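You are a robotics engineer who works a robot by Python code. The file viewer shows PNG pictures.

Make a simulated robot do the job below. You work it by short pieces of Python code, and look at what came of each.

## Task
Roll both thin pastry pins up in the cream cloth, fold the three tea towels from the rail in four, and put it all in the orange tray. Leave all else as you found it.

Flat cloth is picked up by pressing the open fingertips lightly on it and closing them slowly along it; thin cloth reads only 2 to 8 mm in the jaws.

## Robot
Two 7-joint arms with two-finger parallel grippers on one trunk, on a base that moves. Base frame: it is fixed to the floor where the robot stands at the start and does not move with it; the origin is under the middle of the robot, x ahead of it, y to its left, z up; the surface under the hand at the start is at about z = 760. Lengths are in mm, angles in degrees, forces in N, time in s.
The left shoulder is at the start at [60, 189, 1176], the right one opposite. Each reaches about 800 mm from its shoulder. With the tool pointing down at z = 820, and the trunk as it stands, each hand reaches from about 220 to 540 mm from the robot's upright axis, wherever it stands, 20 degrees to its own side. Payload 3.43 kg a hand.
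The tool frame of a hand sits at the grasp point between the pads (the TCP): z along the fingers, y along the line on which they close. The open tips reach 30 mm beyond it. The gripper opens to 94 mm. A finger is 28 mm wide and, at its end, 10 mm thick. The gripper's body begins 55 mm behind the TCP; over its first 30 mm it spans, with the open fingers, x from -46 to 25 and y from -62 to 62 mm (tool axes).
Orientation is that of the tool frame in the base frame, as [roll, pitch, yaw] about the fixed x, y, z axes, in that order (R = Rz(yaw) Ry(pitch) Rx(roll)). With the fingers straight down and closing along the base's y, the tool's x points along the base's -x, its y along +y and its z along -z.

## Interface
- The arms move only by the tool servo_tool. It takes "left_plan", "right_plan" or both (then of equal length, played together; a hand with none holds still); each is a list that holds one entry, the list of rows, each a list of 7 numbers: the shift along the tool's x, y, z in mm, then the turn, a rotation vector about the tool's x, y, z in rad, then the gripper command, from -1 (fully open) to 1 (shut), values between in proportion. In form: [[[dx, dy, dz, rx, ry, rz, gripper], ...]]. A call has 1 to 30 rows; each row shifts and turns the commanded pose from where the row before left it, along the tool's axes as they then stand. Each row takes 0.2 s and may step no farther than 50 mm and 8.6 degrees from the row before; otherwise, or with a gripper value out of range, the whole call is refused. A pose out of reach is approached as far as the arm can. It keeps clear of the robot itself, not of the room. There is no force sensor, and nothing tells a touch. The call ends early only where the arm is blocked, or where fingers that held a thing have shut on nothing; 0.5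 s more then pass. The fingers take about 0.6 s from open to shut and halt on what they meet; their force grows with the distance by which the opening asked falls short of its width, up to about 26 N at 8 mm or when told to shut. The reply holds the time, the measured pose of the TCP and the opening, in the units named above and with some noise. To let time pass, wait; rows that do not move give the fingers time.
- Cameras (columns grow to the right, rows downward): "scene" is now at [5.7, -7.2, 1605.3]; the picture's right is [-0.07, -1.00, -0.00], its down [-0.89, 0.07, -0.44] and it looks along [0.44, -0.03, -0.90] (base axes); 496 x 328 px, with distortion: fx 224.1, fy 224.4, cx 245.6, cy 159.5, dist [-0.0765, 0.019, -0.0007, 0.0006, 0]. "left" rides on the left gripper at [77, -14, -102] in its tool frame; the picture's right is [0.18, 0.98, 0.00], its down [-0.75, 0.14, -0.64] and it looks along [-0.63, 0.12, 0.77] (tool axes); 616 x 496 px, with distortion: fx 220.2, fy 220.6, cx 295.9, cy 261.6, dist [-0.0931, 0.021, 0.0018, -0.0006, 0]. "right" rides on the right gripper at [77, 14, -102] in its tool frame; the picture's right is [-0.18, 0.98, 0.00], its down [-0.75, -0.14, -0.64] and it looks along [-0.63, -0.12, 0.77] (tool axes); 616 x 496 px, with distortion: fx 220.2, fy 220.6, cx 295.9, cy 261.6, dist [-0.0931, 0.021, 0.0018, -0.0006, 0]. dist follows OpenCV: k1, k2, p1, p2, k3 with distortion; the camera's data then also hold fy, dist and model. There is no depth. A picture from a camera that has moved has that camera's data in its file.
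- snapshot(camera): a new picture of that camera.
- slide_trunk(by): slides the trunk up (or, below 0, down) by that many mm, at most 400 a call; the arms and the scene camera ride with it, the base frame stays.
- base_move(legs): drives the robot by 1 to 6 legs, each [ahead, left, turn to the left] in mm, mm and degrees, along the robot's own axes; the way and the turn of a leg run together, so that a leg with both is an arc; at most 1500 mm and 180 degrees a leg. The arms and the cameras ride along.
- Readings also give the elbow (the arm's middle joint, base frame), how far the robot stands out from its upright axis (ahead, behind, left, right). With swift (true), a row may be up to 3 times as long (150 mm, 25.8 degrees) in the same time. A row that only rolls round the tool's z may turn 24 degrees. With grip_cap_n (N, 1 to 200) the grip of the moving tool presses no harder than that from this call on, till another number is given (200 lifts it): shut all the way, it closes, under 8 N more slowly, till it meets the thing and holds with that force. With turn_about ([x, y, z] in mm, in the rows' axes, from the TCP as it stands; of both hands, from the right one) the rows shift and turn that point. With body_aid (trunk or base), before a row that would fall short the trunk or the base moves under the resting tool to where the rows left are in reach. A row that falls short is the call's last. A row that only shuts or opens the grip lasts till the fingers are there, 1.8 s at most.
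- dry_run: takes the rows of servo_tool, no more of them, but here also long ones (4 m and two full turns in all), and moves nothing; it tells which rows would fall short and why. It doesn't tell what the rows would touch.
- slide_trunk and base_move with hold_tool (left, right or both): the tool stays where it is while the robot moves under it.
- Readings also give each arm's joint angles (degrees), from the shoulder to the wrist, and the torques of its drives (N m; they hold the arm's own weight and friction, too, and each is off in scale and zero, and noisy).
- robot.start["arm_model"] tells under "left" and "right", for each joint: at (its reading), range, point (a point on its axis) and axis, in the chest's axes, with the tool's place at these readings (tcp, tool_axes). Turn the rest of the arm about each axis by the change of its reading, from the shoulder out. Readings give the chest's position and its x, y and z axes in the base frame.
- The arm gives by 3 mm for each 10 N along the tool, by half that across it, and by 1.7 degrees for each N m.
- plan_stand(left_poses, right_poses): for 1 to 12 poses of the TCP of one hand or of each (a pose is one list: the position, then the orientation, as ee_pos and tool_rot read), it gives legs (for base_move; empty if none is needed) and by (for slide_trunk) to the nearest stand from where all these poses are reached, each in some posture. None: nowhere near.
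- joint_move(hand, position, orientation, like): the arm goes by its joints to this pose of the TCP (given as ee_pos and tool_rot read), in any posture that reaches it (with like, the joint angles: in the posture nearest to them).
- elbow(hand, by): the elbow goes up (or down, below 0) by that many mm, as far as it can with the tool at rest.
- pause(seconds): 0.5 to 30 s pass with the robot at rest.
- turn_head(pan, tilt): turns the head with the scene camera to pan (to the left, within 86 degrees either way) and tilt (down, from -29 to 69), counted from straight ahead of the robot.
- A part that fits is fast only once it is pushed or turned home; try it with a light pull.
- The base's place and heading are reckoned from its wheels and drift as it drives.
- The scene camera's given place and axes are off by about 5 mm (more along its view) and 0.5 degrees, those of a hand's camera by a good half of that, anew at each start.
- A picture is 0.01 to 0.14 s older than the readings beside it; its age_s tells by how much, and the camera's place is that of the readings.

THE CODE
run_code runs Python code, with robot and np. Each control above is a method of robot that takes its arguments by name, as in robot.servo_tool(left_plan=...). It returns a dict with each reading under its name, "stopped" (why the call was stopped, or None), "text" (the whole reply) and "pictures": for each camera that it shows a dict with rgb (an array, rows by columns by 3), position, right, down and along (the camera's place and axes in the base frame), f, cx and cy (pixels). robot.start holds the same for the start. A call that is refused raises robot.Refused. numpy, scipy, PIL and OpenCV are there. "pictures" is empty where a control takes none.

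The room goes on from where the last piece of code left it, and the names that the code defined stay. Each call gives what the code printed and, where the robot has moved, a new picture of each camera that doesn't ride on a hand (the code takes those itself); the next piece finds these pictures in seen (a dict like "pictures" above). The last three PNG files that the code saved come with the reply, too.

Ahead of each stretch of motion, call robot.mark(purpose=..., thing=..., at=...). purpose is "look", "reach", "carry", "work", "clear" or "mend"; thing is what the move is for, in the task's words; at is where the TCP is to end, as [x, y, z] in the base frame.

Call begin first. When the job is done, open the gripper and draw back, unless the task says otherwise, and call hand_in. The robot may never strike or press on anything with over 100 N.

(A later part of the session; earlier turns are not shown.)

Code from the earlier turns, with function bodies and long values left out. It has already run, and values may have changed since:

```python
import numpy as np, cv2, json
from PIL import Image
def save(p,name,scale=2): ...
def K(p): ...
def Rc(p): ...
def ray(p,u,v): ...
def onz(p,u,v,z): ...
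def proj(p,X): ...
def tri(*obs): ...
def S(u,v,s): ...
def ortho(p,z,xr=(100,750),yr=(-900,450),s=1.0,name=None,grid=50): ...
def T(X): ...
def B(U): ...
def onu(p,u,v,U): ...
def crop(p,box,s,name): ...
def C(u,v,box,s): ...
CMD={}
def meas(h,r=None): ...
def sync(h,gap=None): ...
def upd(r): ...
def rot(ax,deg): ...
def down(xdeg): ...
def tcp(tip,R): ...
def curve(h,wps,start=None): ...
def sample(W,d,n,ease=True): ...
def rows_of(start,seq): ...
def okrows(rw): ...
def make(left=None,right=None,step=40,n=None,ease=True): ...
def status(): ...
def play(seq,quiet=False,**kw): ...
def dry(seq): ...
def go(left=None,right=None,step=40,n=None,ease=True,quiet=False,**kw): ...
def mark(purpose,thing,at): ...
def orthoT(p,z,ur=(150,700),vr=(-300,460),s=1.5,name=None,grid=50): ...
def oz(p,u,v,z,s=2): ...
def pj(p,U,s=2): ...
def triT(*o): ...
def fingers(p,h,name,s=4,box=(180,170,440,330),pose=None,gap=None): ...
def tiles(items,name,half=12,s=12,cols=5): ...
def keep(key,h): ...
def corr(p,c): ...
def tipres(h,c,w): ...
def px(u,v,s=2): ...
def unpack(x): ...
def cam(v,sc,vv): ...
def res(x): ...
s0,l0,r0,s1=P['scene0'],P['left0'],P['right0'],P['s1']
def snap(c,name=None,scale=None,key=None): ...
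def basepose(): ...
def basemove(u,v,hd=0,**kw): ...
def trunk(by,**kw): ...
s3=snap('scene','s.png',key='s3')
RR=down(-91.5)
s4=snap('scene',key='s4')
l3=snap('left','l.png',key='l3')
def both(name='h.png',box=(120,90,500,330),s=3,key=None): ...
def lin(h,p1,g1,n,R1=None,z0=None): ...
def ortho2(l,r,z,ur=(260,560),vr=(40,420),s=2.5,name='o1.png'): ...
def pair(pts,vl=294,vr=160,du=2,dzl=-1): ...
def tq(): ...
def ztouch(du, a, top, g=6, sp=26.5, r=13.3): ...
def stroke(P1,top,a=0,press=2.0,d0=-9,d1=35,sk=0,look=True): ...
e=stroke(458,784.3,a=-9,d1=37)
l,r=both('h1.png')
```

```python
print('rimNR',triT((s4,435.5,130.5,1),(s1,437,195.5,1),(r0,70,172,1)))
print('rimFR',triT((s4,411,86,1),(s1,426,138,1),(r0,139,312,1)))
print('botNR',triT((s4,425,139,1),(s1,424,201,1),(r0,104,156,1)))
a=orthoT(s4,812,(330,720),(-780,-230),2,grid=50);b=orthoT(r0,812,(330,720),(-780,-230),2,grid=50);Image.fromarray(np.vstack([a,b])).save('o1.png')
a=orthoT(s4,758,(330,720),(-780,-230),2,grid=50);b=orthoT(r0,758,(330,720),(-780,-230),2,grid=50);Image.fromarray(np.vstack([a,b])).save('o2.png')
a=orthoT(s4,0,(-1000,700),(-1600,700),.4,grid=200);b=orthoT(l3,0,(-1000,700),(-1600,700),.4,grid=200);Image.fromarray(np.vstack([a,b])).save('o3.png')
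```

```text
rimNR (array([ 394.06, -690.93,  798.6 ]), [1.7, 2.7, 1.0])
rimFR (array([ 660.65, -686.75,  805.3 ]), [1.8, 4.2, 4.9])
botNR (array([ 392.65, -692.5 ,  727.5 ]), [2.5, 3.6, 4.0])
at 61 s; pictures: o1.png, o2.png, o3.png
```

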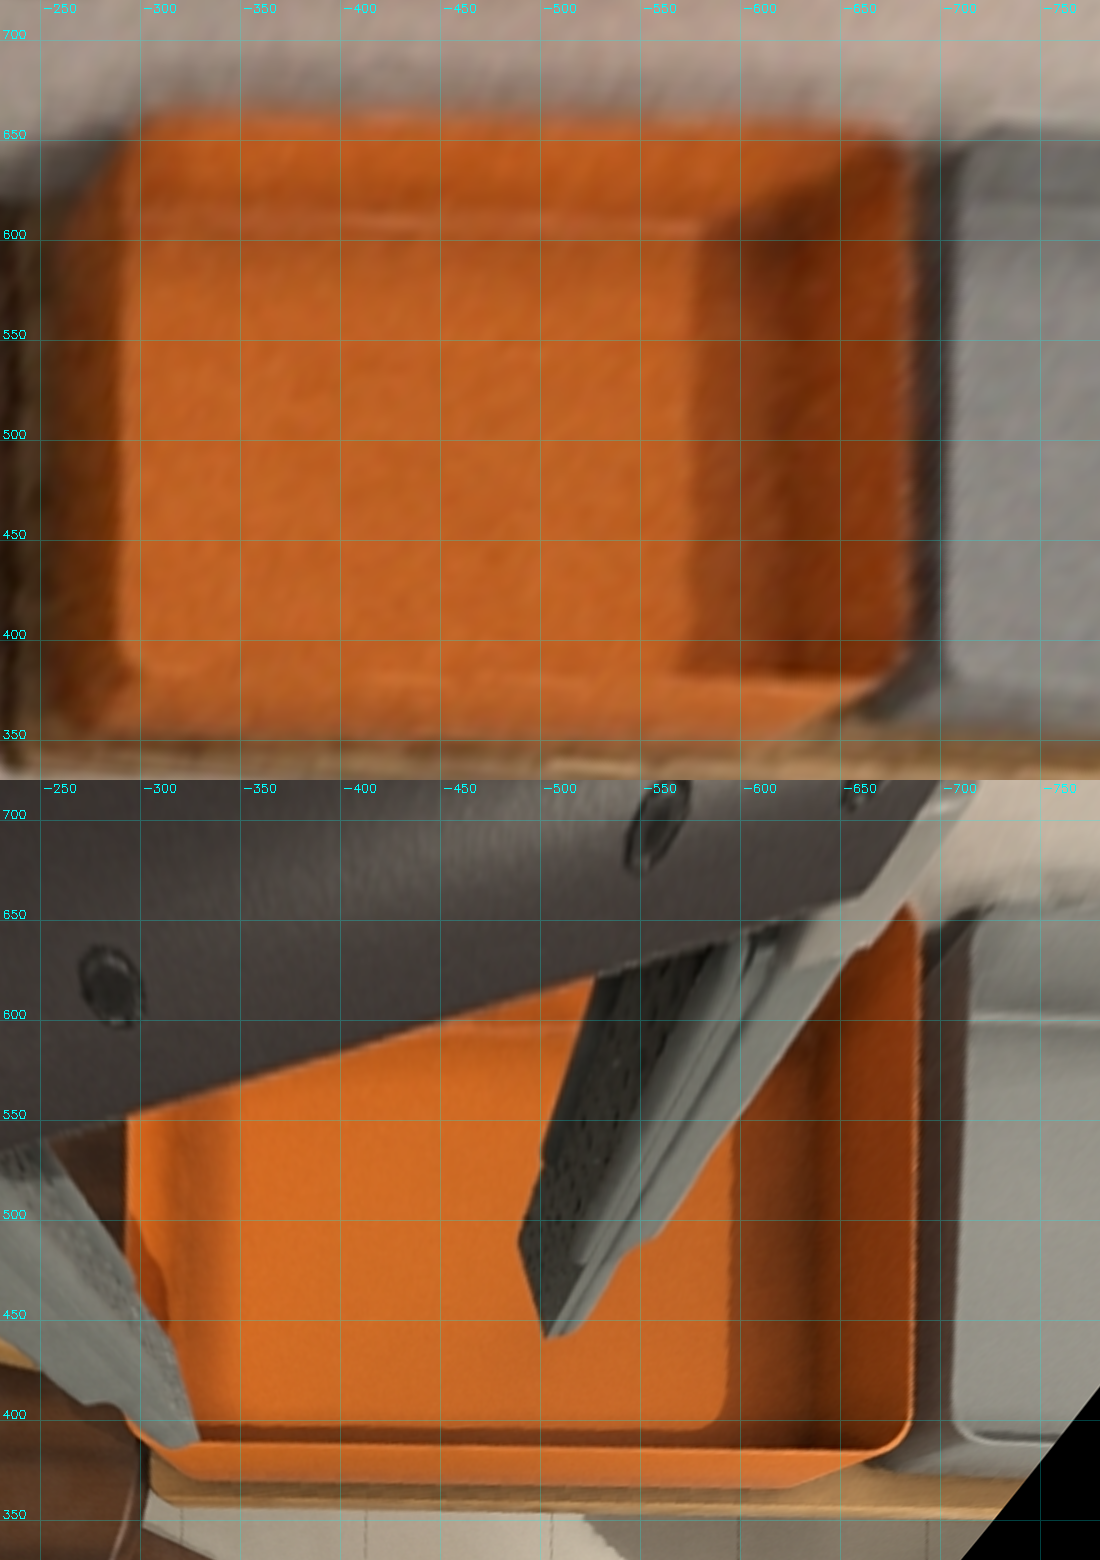

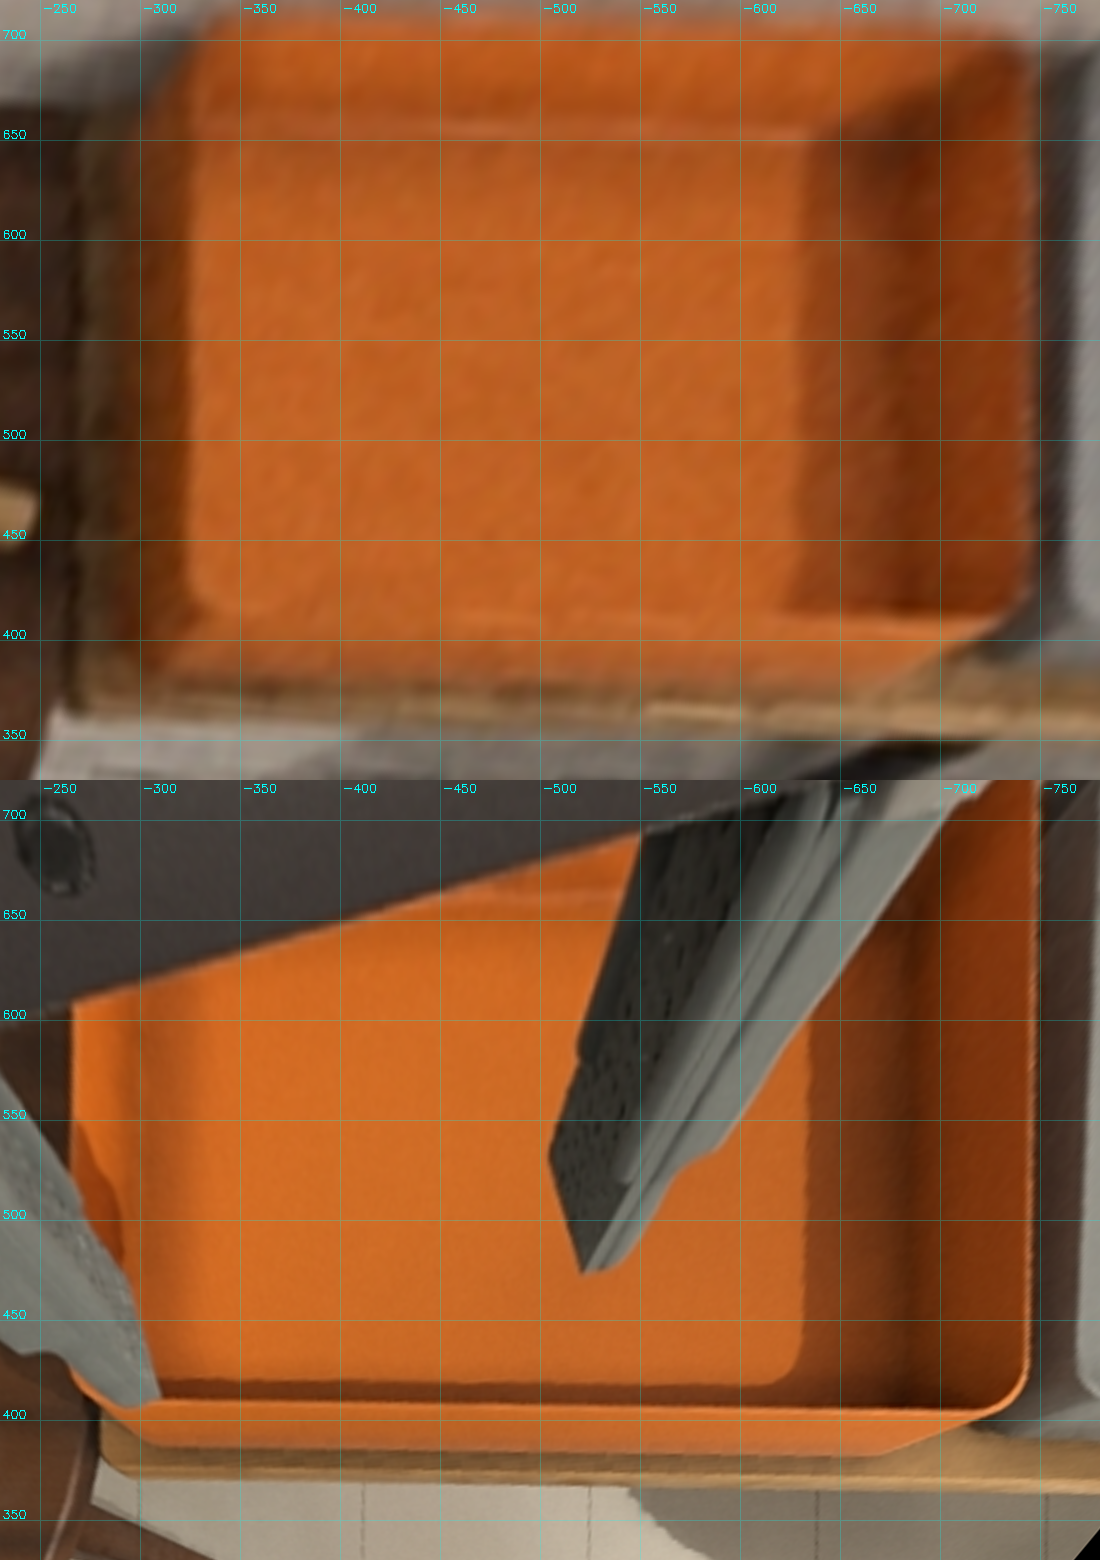

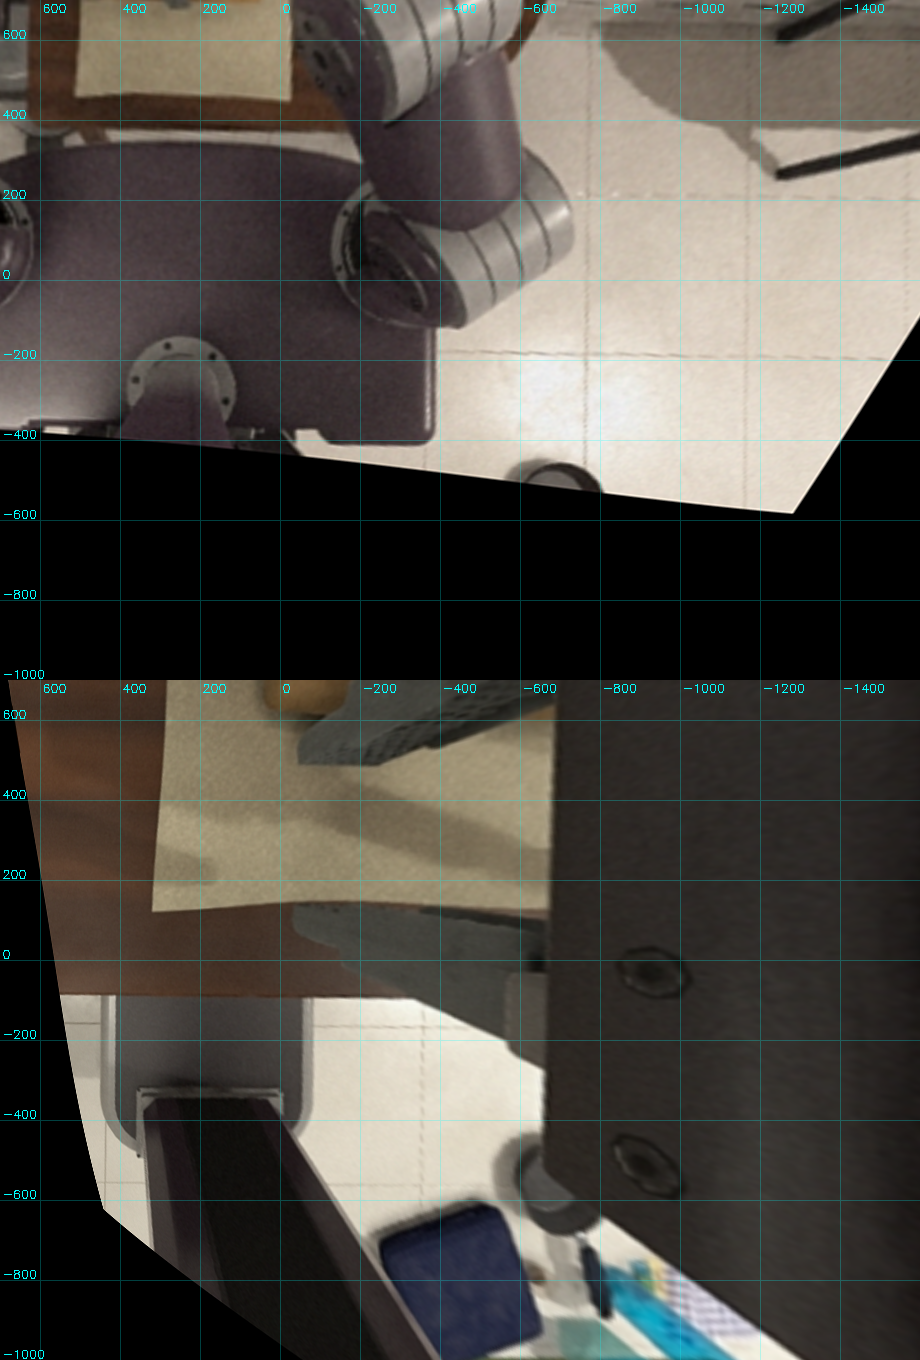

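```python
def ouT(p,u,v,U,s=1): return onu(p,*S(u,v,s),U)
def wall(p,U,vr=(-550,450),zr=(930,1260),s=1.5,grid=50):
    vs=np.arange(vr[1],vr[0],-1/s);zs=np.arange(zr[1],zr[0],-1/s);V,Z=np.meshgrid(vs,zs)
    uv=proj(p,B(np.stack([np.full(V.size,U),V.ravel(),Z.ravel()],1))).astype(np.float32)
    im=cv2.remap(np.asarray(p['rgb']).astype(np.uint8),uv[:,0].reshape(V.shape),uv[:,1].reshape(V.shape),cv2.INTER_CUBIC);ov=im.copy()
    for z in range(int(np.ceil(zr[0]/grid)*grid),zr[1]+1,grid): cv2.line(ov,(0,int((zr[1]-z)*s)),(im.shape[1],int((zr[1]-z)*s)),(0,255,255),1)
    for v in range(int(np.ceil(vr[0]/grid)*grid),vr[1]+1,grid): cv2.line(ov,(int((vr[1]-v)*s),0),(int((vr[1]-v)*s),im.shape[0]),(0,255,255),1)
    im=cv2.addWeighted(im,.75,ov,.25,0)
    for z in range(int(np.ceil(zr[0]/grid)*grid),zr[1]+1,grid): cv2.putText(im,str(z),(2,int((zr[1]-z)*s)-2),0,.4,(0,0,255),1)
    for v in range(int(np.ceil(vr[0]/grid)*grid),vr[1]+1,grid): cv2.putText(im,str(v),(int((vr[1]-v)*s)+2,12),0,.4,(0,0,255),1)
    return im
Image.fromarray(np.vstack([wall(s0,595),wall(s4,595)])).save('o1.png')
print('rail ends',triT((s0,435,60,3),(s3,464,69,3)),triT((s0,1452,208,3),(s3,1380,36,3)))
print('plate',triT((s0,478,15,3),(s3,484,20,3)))
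```

```text
rail ends (array([ 600.09,  434.22, 1218.7 ]), [0.2, 0.2]) (array([ 580.15, -529.74, 1223.9 ]), [1.7, 1.7])
plate (array([ 684.18,  421.79, 1219.7 ]), [0.6, 0.6])
at 61 s; pictures: o1.png
```

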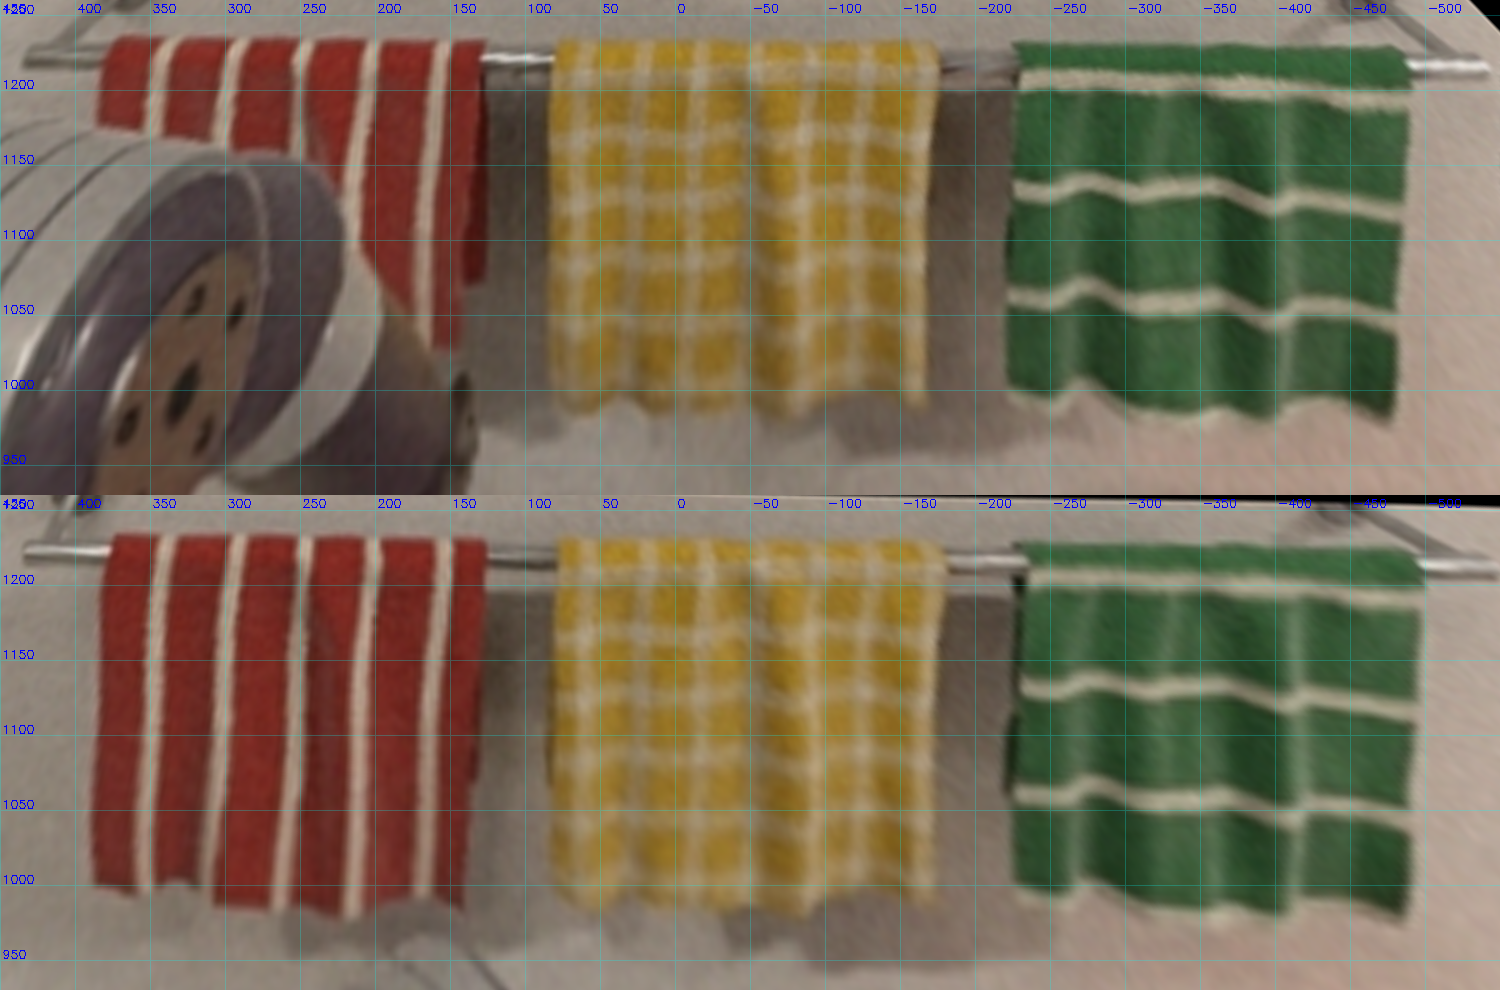

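```python
def shoulder(h):
    b,hd=basepose();return np.r_[b,0]+rot('z',hd)@np.array([59,189 if h=='left' else -189,0])
def az(h,p):
    d=np.array(p,float)-shoulder(h);return np.degrees(np.arctan2(d[1],d[0]))
def TR(h,pitch,yaw=0): return rot('z',yaw)@rot('v',-(90+pitch))@down(90 if h=='left' else -90)
def WP(h,tip,pitch,g,yaw=0,frac=0):
    R=TR(h,pitch,yaw+frac*(az(h,tip)-yaw));return (tcp(tip,R),R,g)
W={}
for h,v0,v1 in(('left',294,367),('right',160,163)):
    W[h]=[WP(h,(505,v0+(v1-v0)*.25,850),-65,44,frac=1),WP(h,(515,v0+(v1-v0)*.55,885),-30,48,frac=1),WP(h,(535,v0+(v1-v0)*.85,925),5,52,frac=.8),WP(h,(555,v1,965),35,56,frac=.4)]
seq=make(**W)
if 'every row' in dry(seq):
    mark('reach','red tea towel',W['right'][-1][0]);play(seq)
    l=snap('left','l.png',key='l10');r=snap('right','r.png',key='r10');sc_=snap('scene',key='s10')
```

```text
18 rows: every row is in reach
["left joints allow a turn about the tool's z of: [80.0, -260.0]", "right joints allow a turn about the tool's z of: [260.0, -70.0]"]
left tcp [528.55 371.52 949.  ] err [-1.89  3.7   1.21] aerr 0.2 gap 56.2 q [-5.7, 78.9, 51.2, 30.2, 3.8, -105.3, -91.4]
right tcp [530.01 164.82 948.7 ] err [-0.5   3.95  0.91] aerr 0.4 gap 56.2 q [-16.5, 82.7, 54.0, 15.5, 8.8, -97.9, -95.5]
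t 65.8 base [-77.16 225.99] -17.1 chest z 1174.3
at 66 s; pictures: scene, l.png, r.png
```

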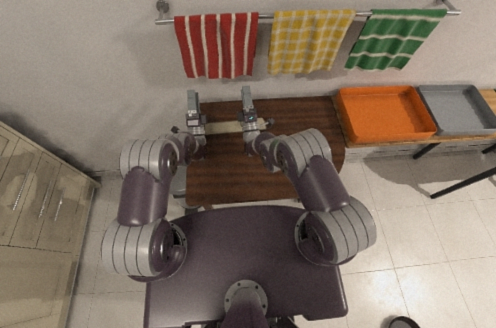

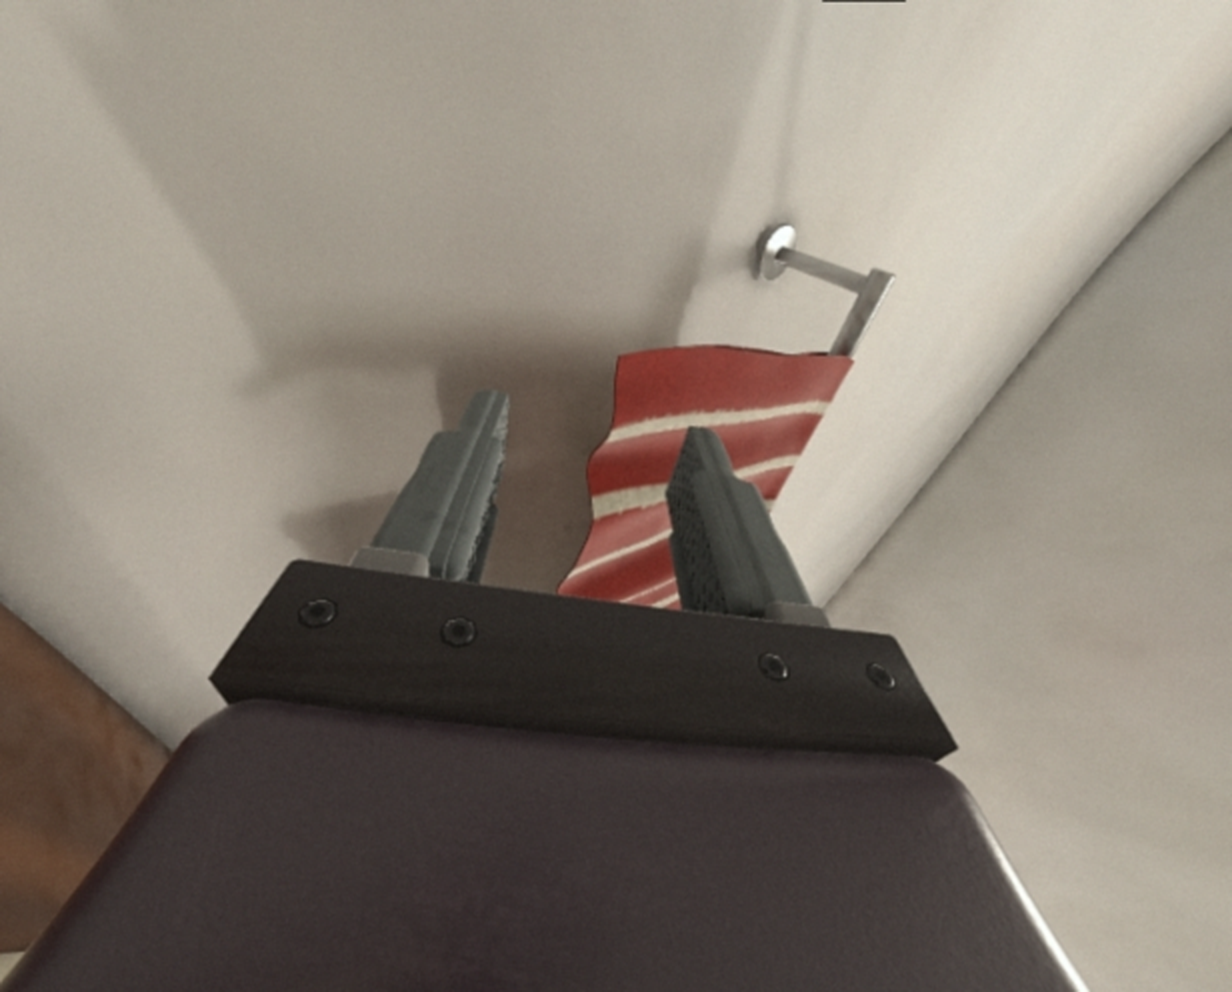

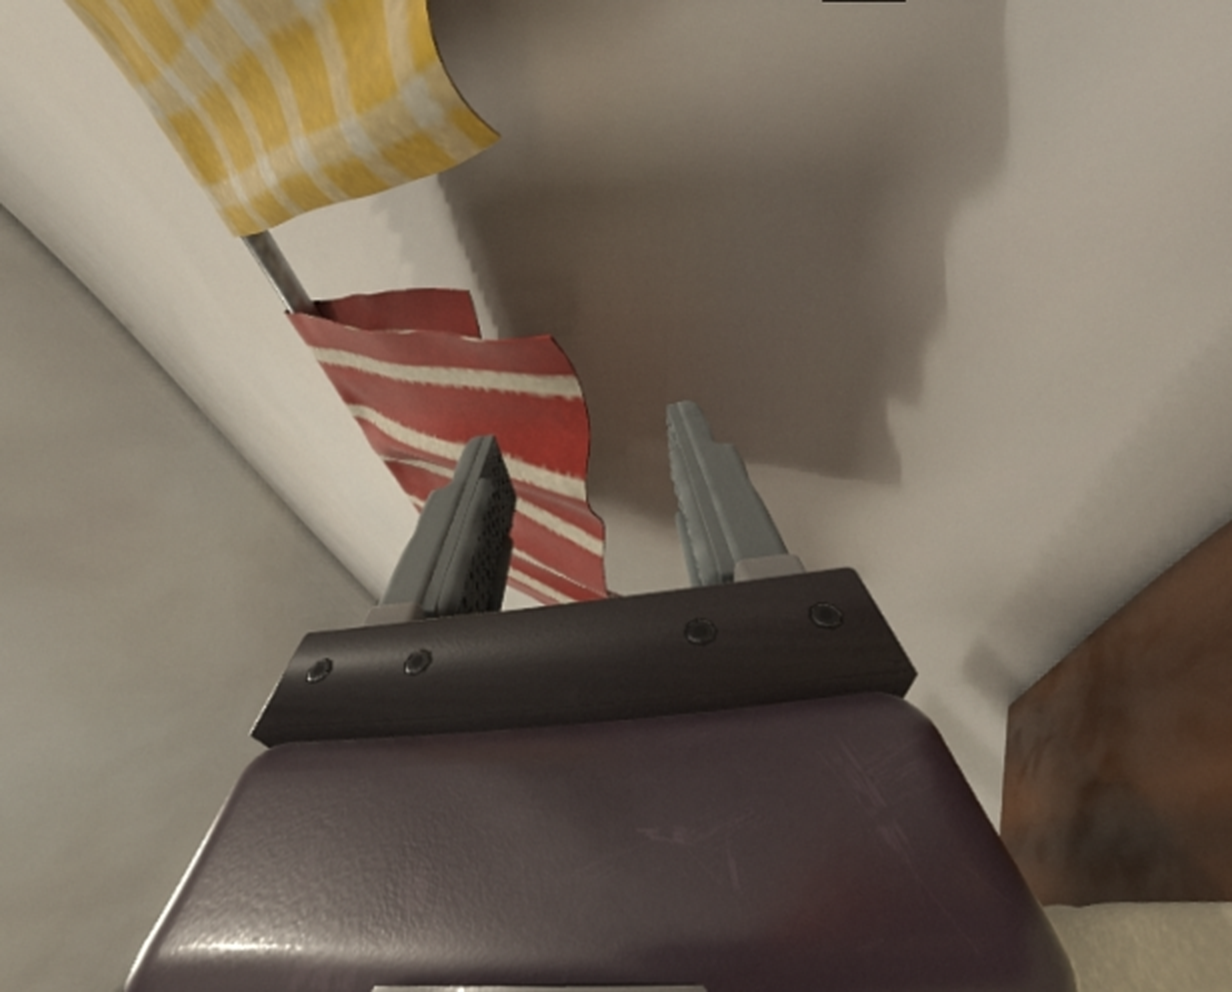

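```python
def gridcrop(p,box,s,name=None,step=5):
    im=Image.fromarray(np.asarray(p['rgb']).astype(np.uint8)).crop(box);a=np.array(im.resize((im.width*s,im.height*s),Image.BICUBIC))
    for x in range(box[0],box[2]):
        if x%step==0:
            for y in range(box[1],box[3]):
                if y%step==0: cv2.circle(a,((x-box[0])*s+s//2,(y-box[1])*s+s//2),1,(0,255,255),-1)
        if x%(2*step)==0: cv2.putText(a,str(x),((x-box[0])*s+s//2-12,12),0,.4,(255,255,0),1)
    for y in range(box[1],box[3]):
        if y%(2*step)==0: cv2.putText(a,str(y),(0,(y-box[1])*s+s//2+4),0,.4,(255,255,0),1)
    if name: Image.fromarray(a).save(name)
    return a
gridcrop(sc_,(175,55,285,90),13,'c1.png')
for z in (985,995):
    print(z,'L',[oz(l,*q,z) for q in[(618,356),(608,437),(593,508)]],'R',[oz(r,*q,z) for q in[(551,336),(578,388),(586,490)]])
```

```text
985 L [array([571.94, 393.72, 985.  ]), array([566.46, 364.85, 985.  ]), array([564.21, 331.85, 985.  ])] R [array([576.55, 133.81, 985.  ]), array([582.77, 157.59, 985.  ]), array([570.49, 200.1 , 985.  ])]
995 L [array([582.96, 388.55, 995.  ]), array([576.93, 356.8 , 995.  ]), array([574.46, 320.5 , 995.  ])] R [array([586.79, 138.75, 995.  ]), array([593.59, 164.72, 995.  ]), array([580.17, 211.17, 995.  ])]
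at 66 s; pictures: c1.png
```

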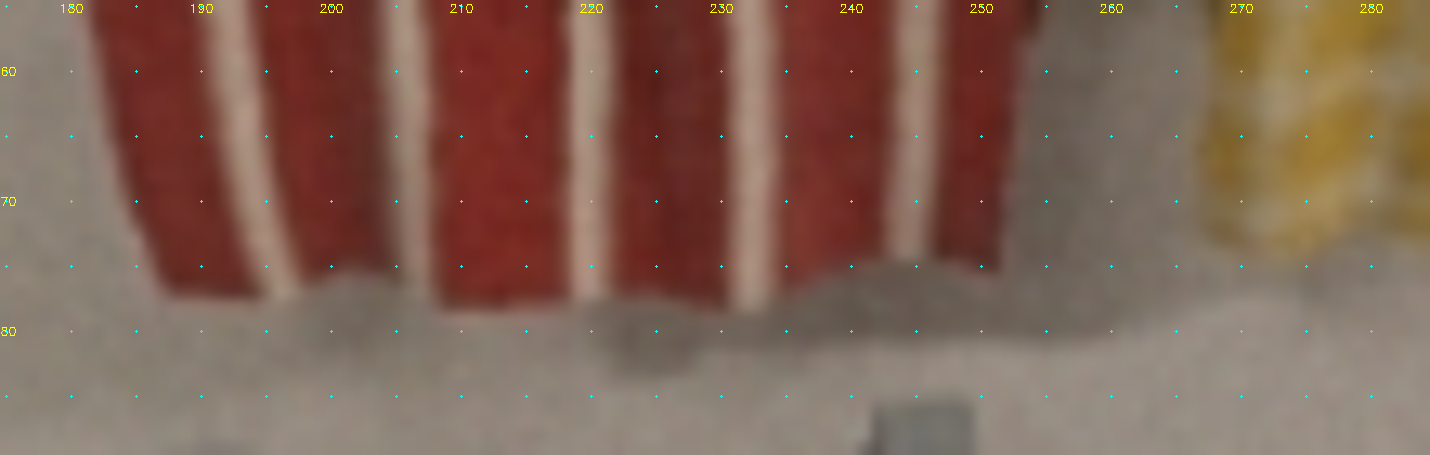

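```python
print(triT((l,618,356,2),(sc_,187,77.3,1)),triT((l,608,437,2),(sc_,196.2,77.7,1)),triT((l,593,508,2),(sc_,206.5,77,1)))
print(triT((r,551,336,2),(sc_,251.3,75.7,1)),triT((r,578,388,2),(sc_,244.3,74.3,1)),triT((r,586,490,2),(sc_,232,78.6,1)))
print('back R',triT((r,469,290,2),(sc_,254.3,57,1)))
print('yellow L',triT((r,499,136,2),(sc_,266.7,72.5,1)))
print('rail end',triT((l,884,274,2),(s3,464,69,3)))
```

```text
(array([ 590.8 ,  385.99, 1002.5 ]), [1.2, 1.2]) (array([ 584.73,  351.55, 1002.6 ]), [0.7, 0.7]) (array([ 582.93,  312.22, 1003.4 ]), [0.9, 0.9])
(array([585.42, 140.45, 993.3 ]), [2.3, 2.3]) (array([593.91, 167.06, 995.  ]), [2.0, 2.0]) (array([579.  , 214.58, 993.7 ]), [3.7, 3.7])
back R (array([ 608.54,  128.94, 1059.2 ]), [1.7, 1.7])
yellow L (array([592.37,  79.31, 996.8 ]), [2.9, 2.9])
rail end (array([ 601.05,  432.73, 1218.4 ]), [1.7, 1.7])
at 66 s; pictures: none, as the robot has not moved
```

```python
def bias(h): return meas(h)[0]-CMD[h][0]
G={'left':np.array([601,364,1027.])-bias('left'),'right':np.array([604,163,1019.])-bias('right')}
W={h:[WP(h,G[h],35,56,frac=.3)] for h in G}
mark('reach','red tea towel',W['right'][-1][0])
go(**W,step=25,quiet=True)
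l,r=both('h0.png')
go(left=[(None,None,0)],right=[(None,None,0)],n=5,ease=False,quiet=True);go(left=[(None,None,0)],right=[(None,None,0)],n=1)
l,r=both('h1.png')
```

```text
["left joints allow a turn about the tool's z of: [80.0, -260.0]", "right joints allow a turn about the tool's z of: [270.0, -70.0]"]
["left joints allow a turn about the tool's z of: [80.0, -260.0]", "right joints allow a turn about the tool's z of: [270.0, -70.0]"]
["left joints allow a turn about the tool's z of: [80.0, -260.0]", "right joints allow a turn about the tool's z of: [270.0, -70.0]"]
left tcp [ 577.52  364.64 1009.2 ] err [-0.8   3.7   0.61] aerr 0.3 gap 2.0 q [-6.1, 71.6, 48.3, 32.0, 4.3, -97.4, -92.2]
right tcp [ 579.67  161.28 1001.4 ] err [-0.3   3.65  0.51] aerr 0.3 gap 2.0 q [-14.9, 77.6, 50.1, 16.7, 8.8, -90.1, -96.5]
t 69.9 base [-77.07 226.02] -17.1 chest z 1174.1
at 70 s; pictures: scene, h0.png, h1.png
```

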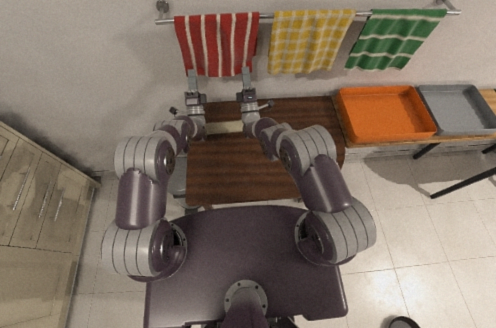

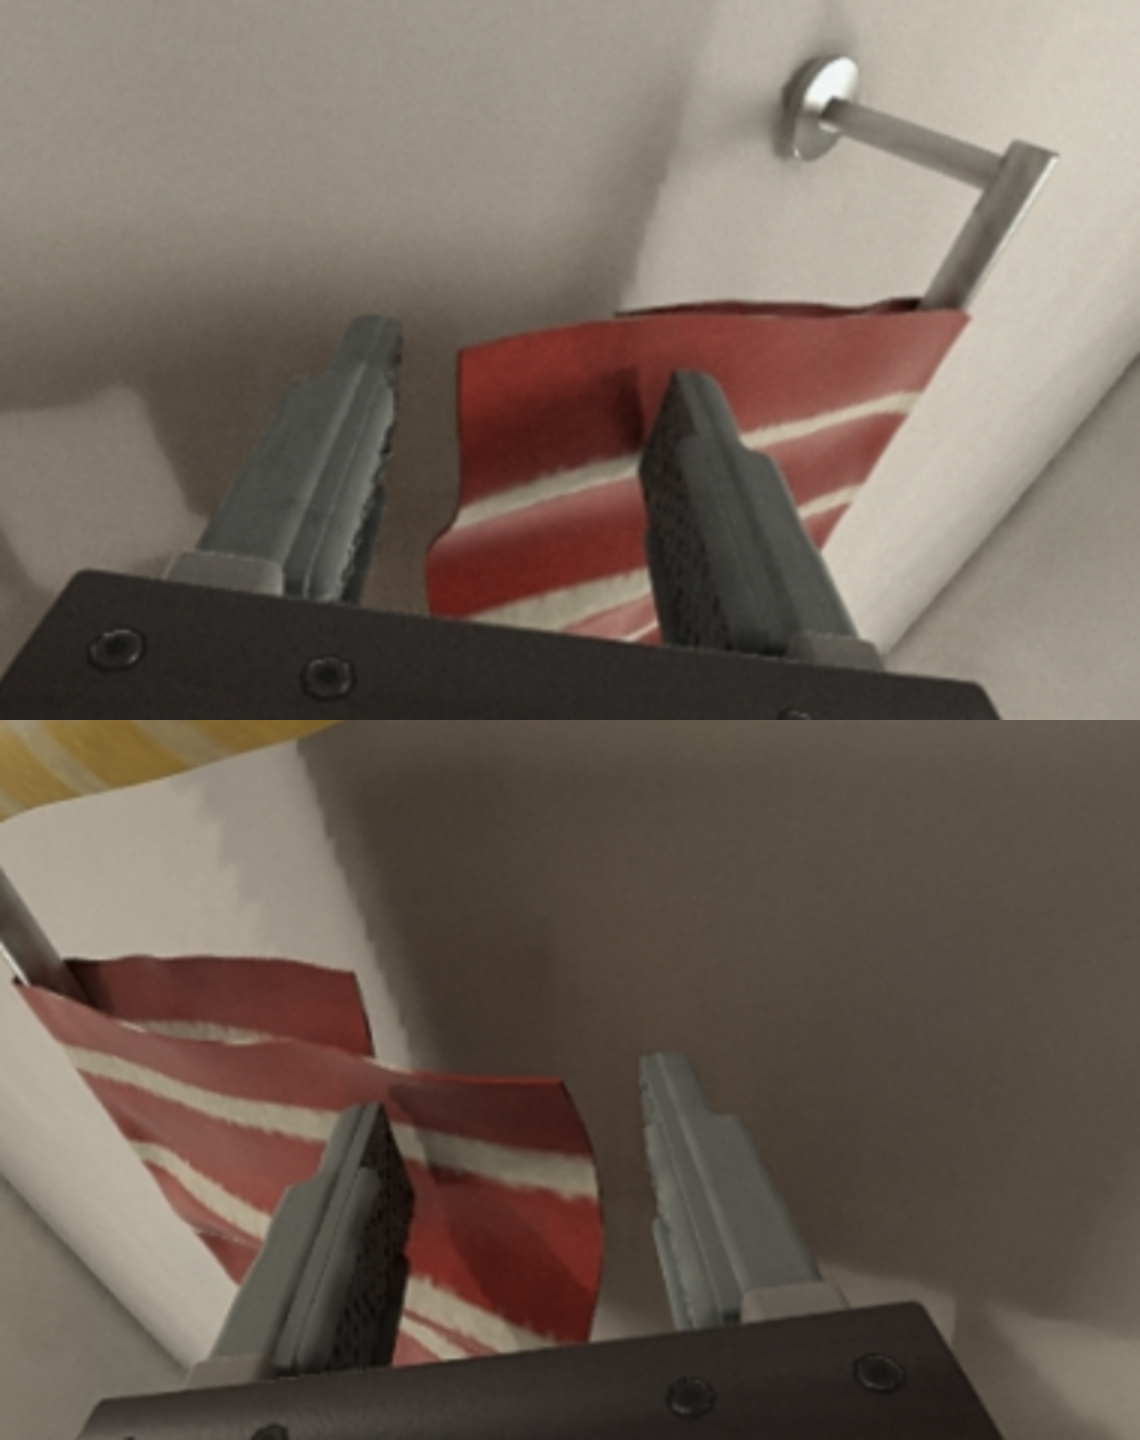

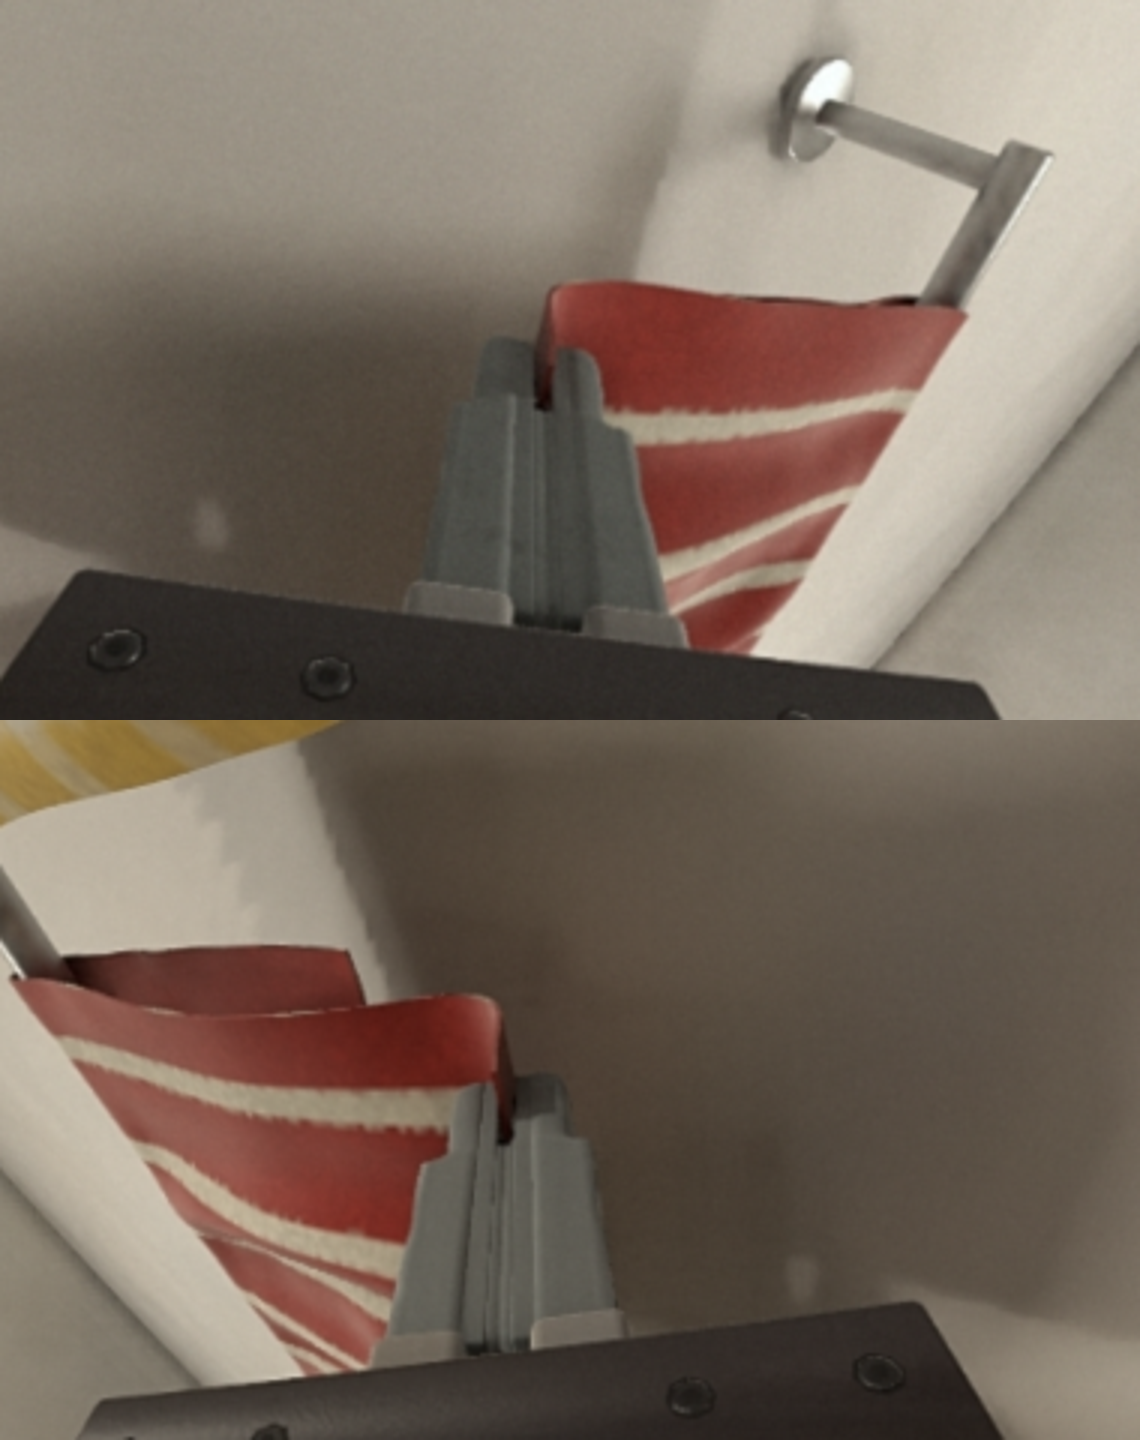

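```python
def two(pts,vc,half,yaw=0,frac=0,b=None):
    # pts: (u,z,pitch,gap) of the middle between the tips; pair turned by yaw
    W={'left':[],'right':[]}
    for q in pts:
        u,z,pt,g=q[:4];o=q[4] if len(q)>4 else {}
        y=o.get('yaw',yaw);c=np.array([u,o.get('v',vc),z]);hf=o.get('half',half)
        for h,sg in(('left',1),('right',-1)):
            tip=c+rot('z',y)@np.array([0,sg*hf,0])-(BI[h] if b is None else b[h])
            W[h].append(WP(h,tip,pt,g,yaw=y,frac=o.get('frac',frac)))
    return W
BI={h:bias(h) for h in('left','right')}
W=two([(520,1065,35,0),(455,1180,35,0),(440,1340,38,0),(435,1480,42,0),(430,1590,45,0)],263,102.5,frac=.3)
seq=make(**W,step=38)
if 'every row' in dry(seq):
    mark('carry','red tea towel',W['right'][-1][0]);play(seq)
    l=snap('left','l.png',1.3);r=snap('right','r.png',1.3)
```

```text
18 rows: every row is in reach
["left joints allow a turn about the tool's z of: [70.0, -270.0]", "right joints allow a turn about the tool's z of: [280.0, -60.0]"]
left tcp [ 407.89  366.54 1569.3 ] err [-1.71  4.    1.13] aerr 0.2 gap 2.0 q [-8.8, -8.3, 11.3, 108.6, 5.6, -67.1, -97.3]
right tcp [ 407.32  160.39 1568.7 ] err [-1.84  5.2   0.43] aerr 0.5 gap 2.0 q [-21.5, -17.9, 36.4, 88.2, 12.9, -63.4, -108.2]
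t 74.8 base [-77.07 226.02] -17.1 chest z 1177.6
at 75 s; pictures: scene, l.png, r.png
```

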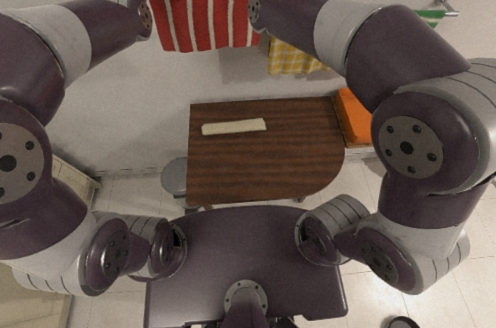

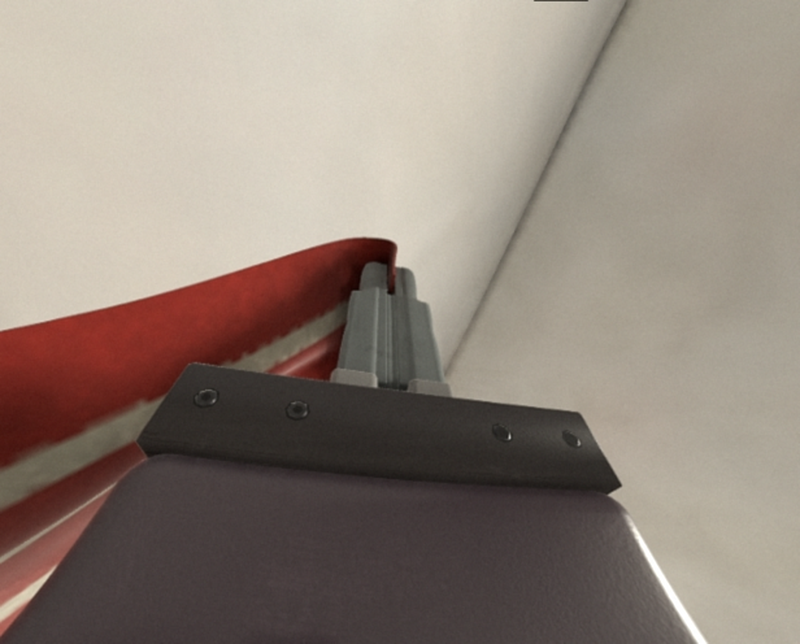

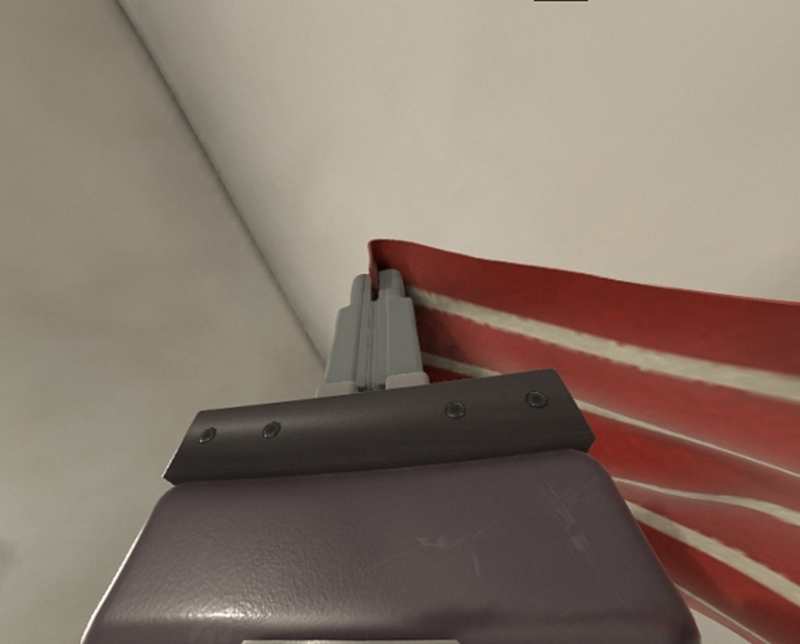

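```python
sc_=snap('scene','s.png',key='s11')
print([ouT(sc_,*q,433) for q in[(163,51),(190,52),(220,49),(252,46)]])
def drypath(W):
    # long rows straight through way points
    a={}
    for h in W:
        seq=[[np.array(w[0],float),w[1],w[2]] for w in W[h]];a[h+'_plan']=[rows_of(CMD[h],seq)]
    t=robot.dry_run(**a)['text'];print(t);return t
def DP(tip,xdeg,g=0,lean=0):
    R=down(xdeg)@rot('v',lean);return (tcp(tip,R),R,g)
pre=two([(330,1200,10,0),(330,900,-45,0)],230,102,frac=.5)
for al in(0,15,25):
    d=rot('z',al)@np.array([1.,0,0]);c=np.array([345,230,760.])
    W={'left':pre['left']+[WP('left',(400,330,830),-90,0,frac=1),DP(c+68*d+[0,0,60],al),DP(c+68*d,al)],
       'right':pre['right']+[WP('right',(290,130,830),-90,0,frac=1),DP(c-68*d+[0,0,60],al-180),DP(c-68*d,al-180)]}
    print(al,end=' ');drypath(W)
```

```text
[array([ 433.  ,  389.84, 1242.79]), array([ 433.  ,  322.69, 1233.29]), array([ 433.  ,  244.68, 1235.54]), array([ 433.  ,  161.59, 1238.25])]
0 left hand would fall short: row 3, 4 (row 3: the arm can't take that pose from this posture; short by 27.0 mm and 12.0 degrees; another posture of the arm reaches the last pose; with body_aid the robot looks for a place from which the rows are in reach)
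15 left hand would fall short: row 3, 4, 5 (row 3: the arm can't take that pose from this posture; short by 27.0 mm and 12.0 degrees; another posture of the arm reaches the last pose; with body_aid the robot looks for a place from which the rows are in reach)
25 left hand would fall short: row 3, 4 (row 3: the arm can't take that pose from this posture; short by 27.0 mm and 12.0 degrees; another posture of the arm reaches the last pose; with body_aid the robot looks for a place from which the rows are in reach)
at 79 s; pictures: scene, s.png
```

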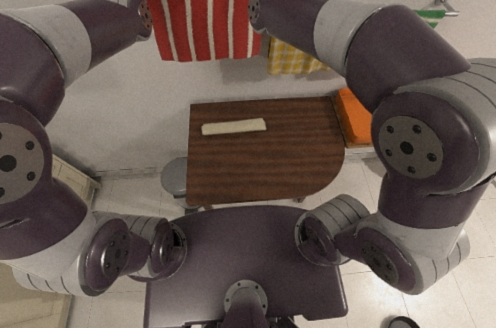

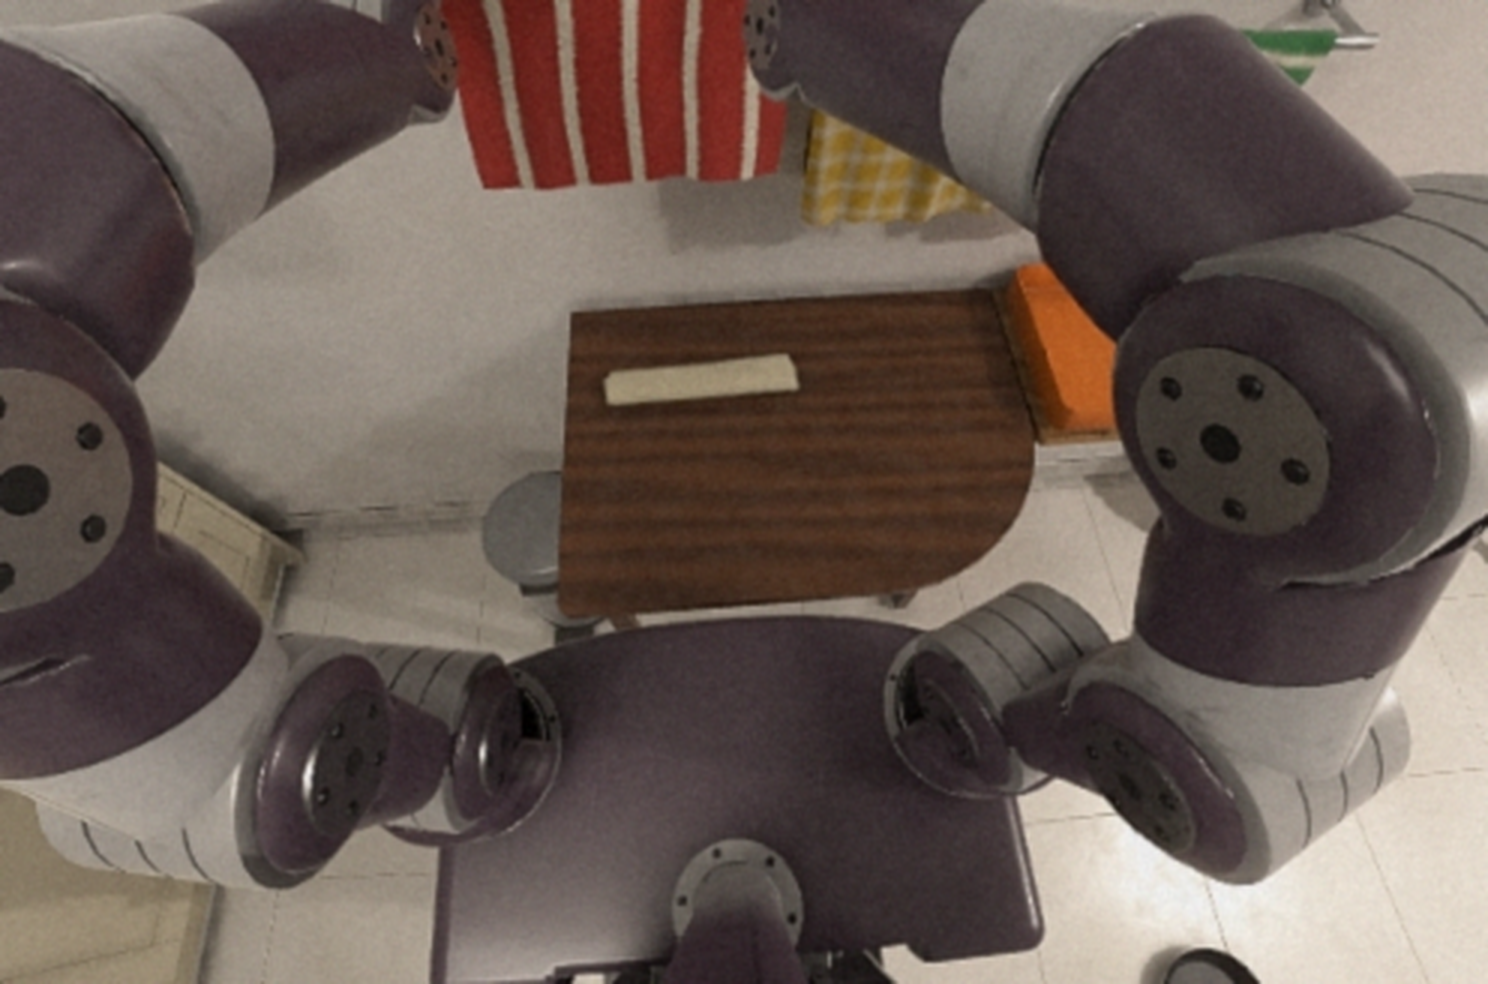

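```python
sc_=snap('scene',key='s11');gridcrop(sc_,(150,40,275,75),11,'c1.png')
print([ouT(sc_,*q,433) for q in[(161,62),(190,61.5),(220,59),(258,57)]])
pre=two([(330,1200,10,0),(330,1000,-30,0),(300,830,-45,0)],230,102,frac=.5)
for al in(0,15,25):
    d=rot('z',al)@np.array([1.,0,0]);c=np.array([345,230,760.])
    W={'left':pre['left']+[WP('left',(330,330,830),-65,0,frac=1),WP('left',(370,320,830),-80,0,frac=1),WP('left',(400,310,830),-90,0,frac=1),DP(c+68*d+[0,0,60],al),DP(c+68*d,al)],
       'right':pre['right']+[WP('right',(300,130,830),-65,0,frac=1),WP('right',(295,140,830),-80,0,frac=1),WP('right',(290,150,830),-90,0,frac=1),DP(c-68*d+[0,0,60],al-180),DP(c-68*d,al-180)]}
    print(al,end=' ');drypath(W)
```

```text
[array([ 433.  ,  405.59, 1210.14]), array([ 433.  ,  328.97, 1203.96]), array([ 433.  ,  247.76, 1204.68]), array([ 433.  ,  144.37, 1203.  ])]
0 left hand would fall short: row 7 (row 7: the arm would meet the other arm; short by 10.0 mm and 9.0 degrees; another posture of the arm reaches the last pose; with body_aid the robot looks for a place from which the rows are in reach)
right hand would fall short: row 7 (row 7: the arm would meet the other arm; short by 11.0 mm and 14.0 degrees; another posture of the arm reaches the last pose; with body_aid the robot looks for a place from which the rows are in reach)
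15 left hand would fall short: row 8 (row 8: the arm would meet the other arm; short by 24.0 mm and 0.0 degrees; another posture of the arm reaches the last pose; with body_aid the robot looks for a place from which the rows are in reach)
25 every row is in reach
at 79 s; pictures: scene, c1.png
```

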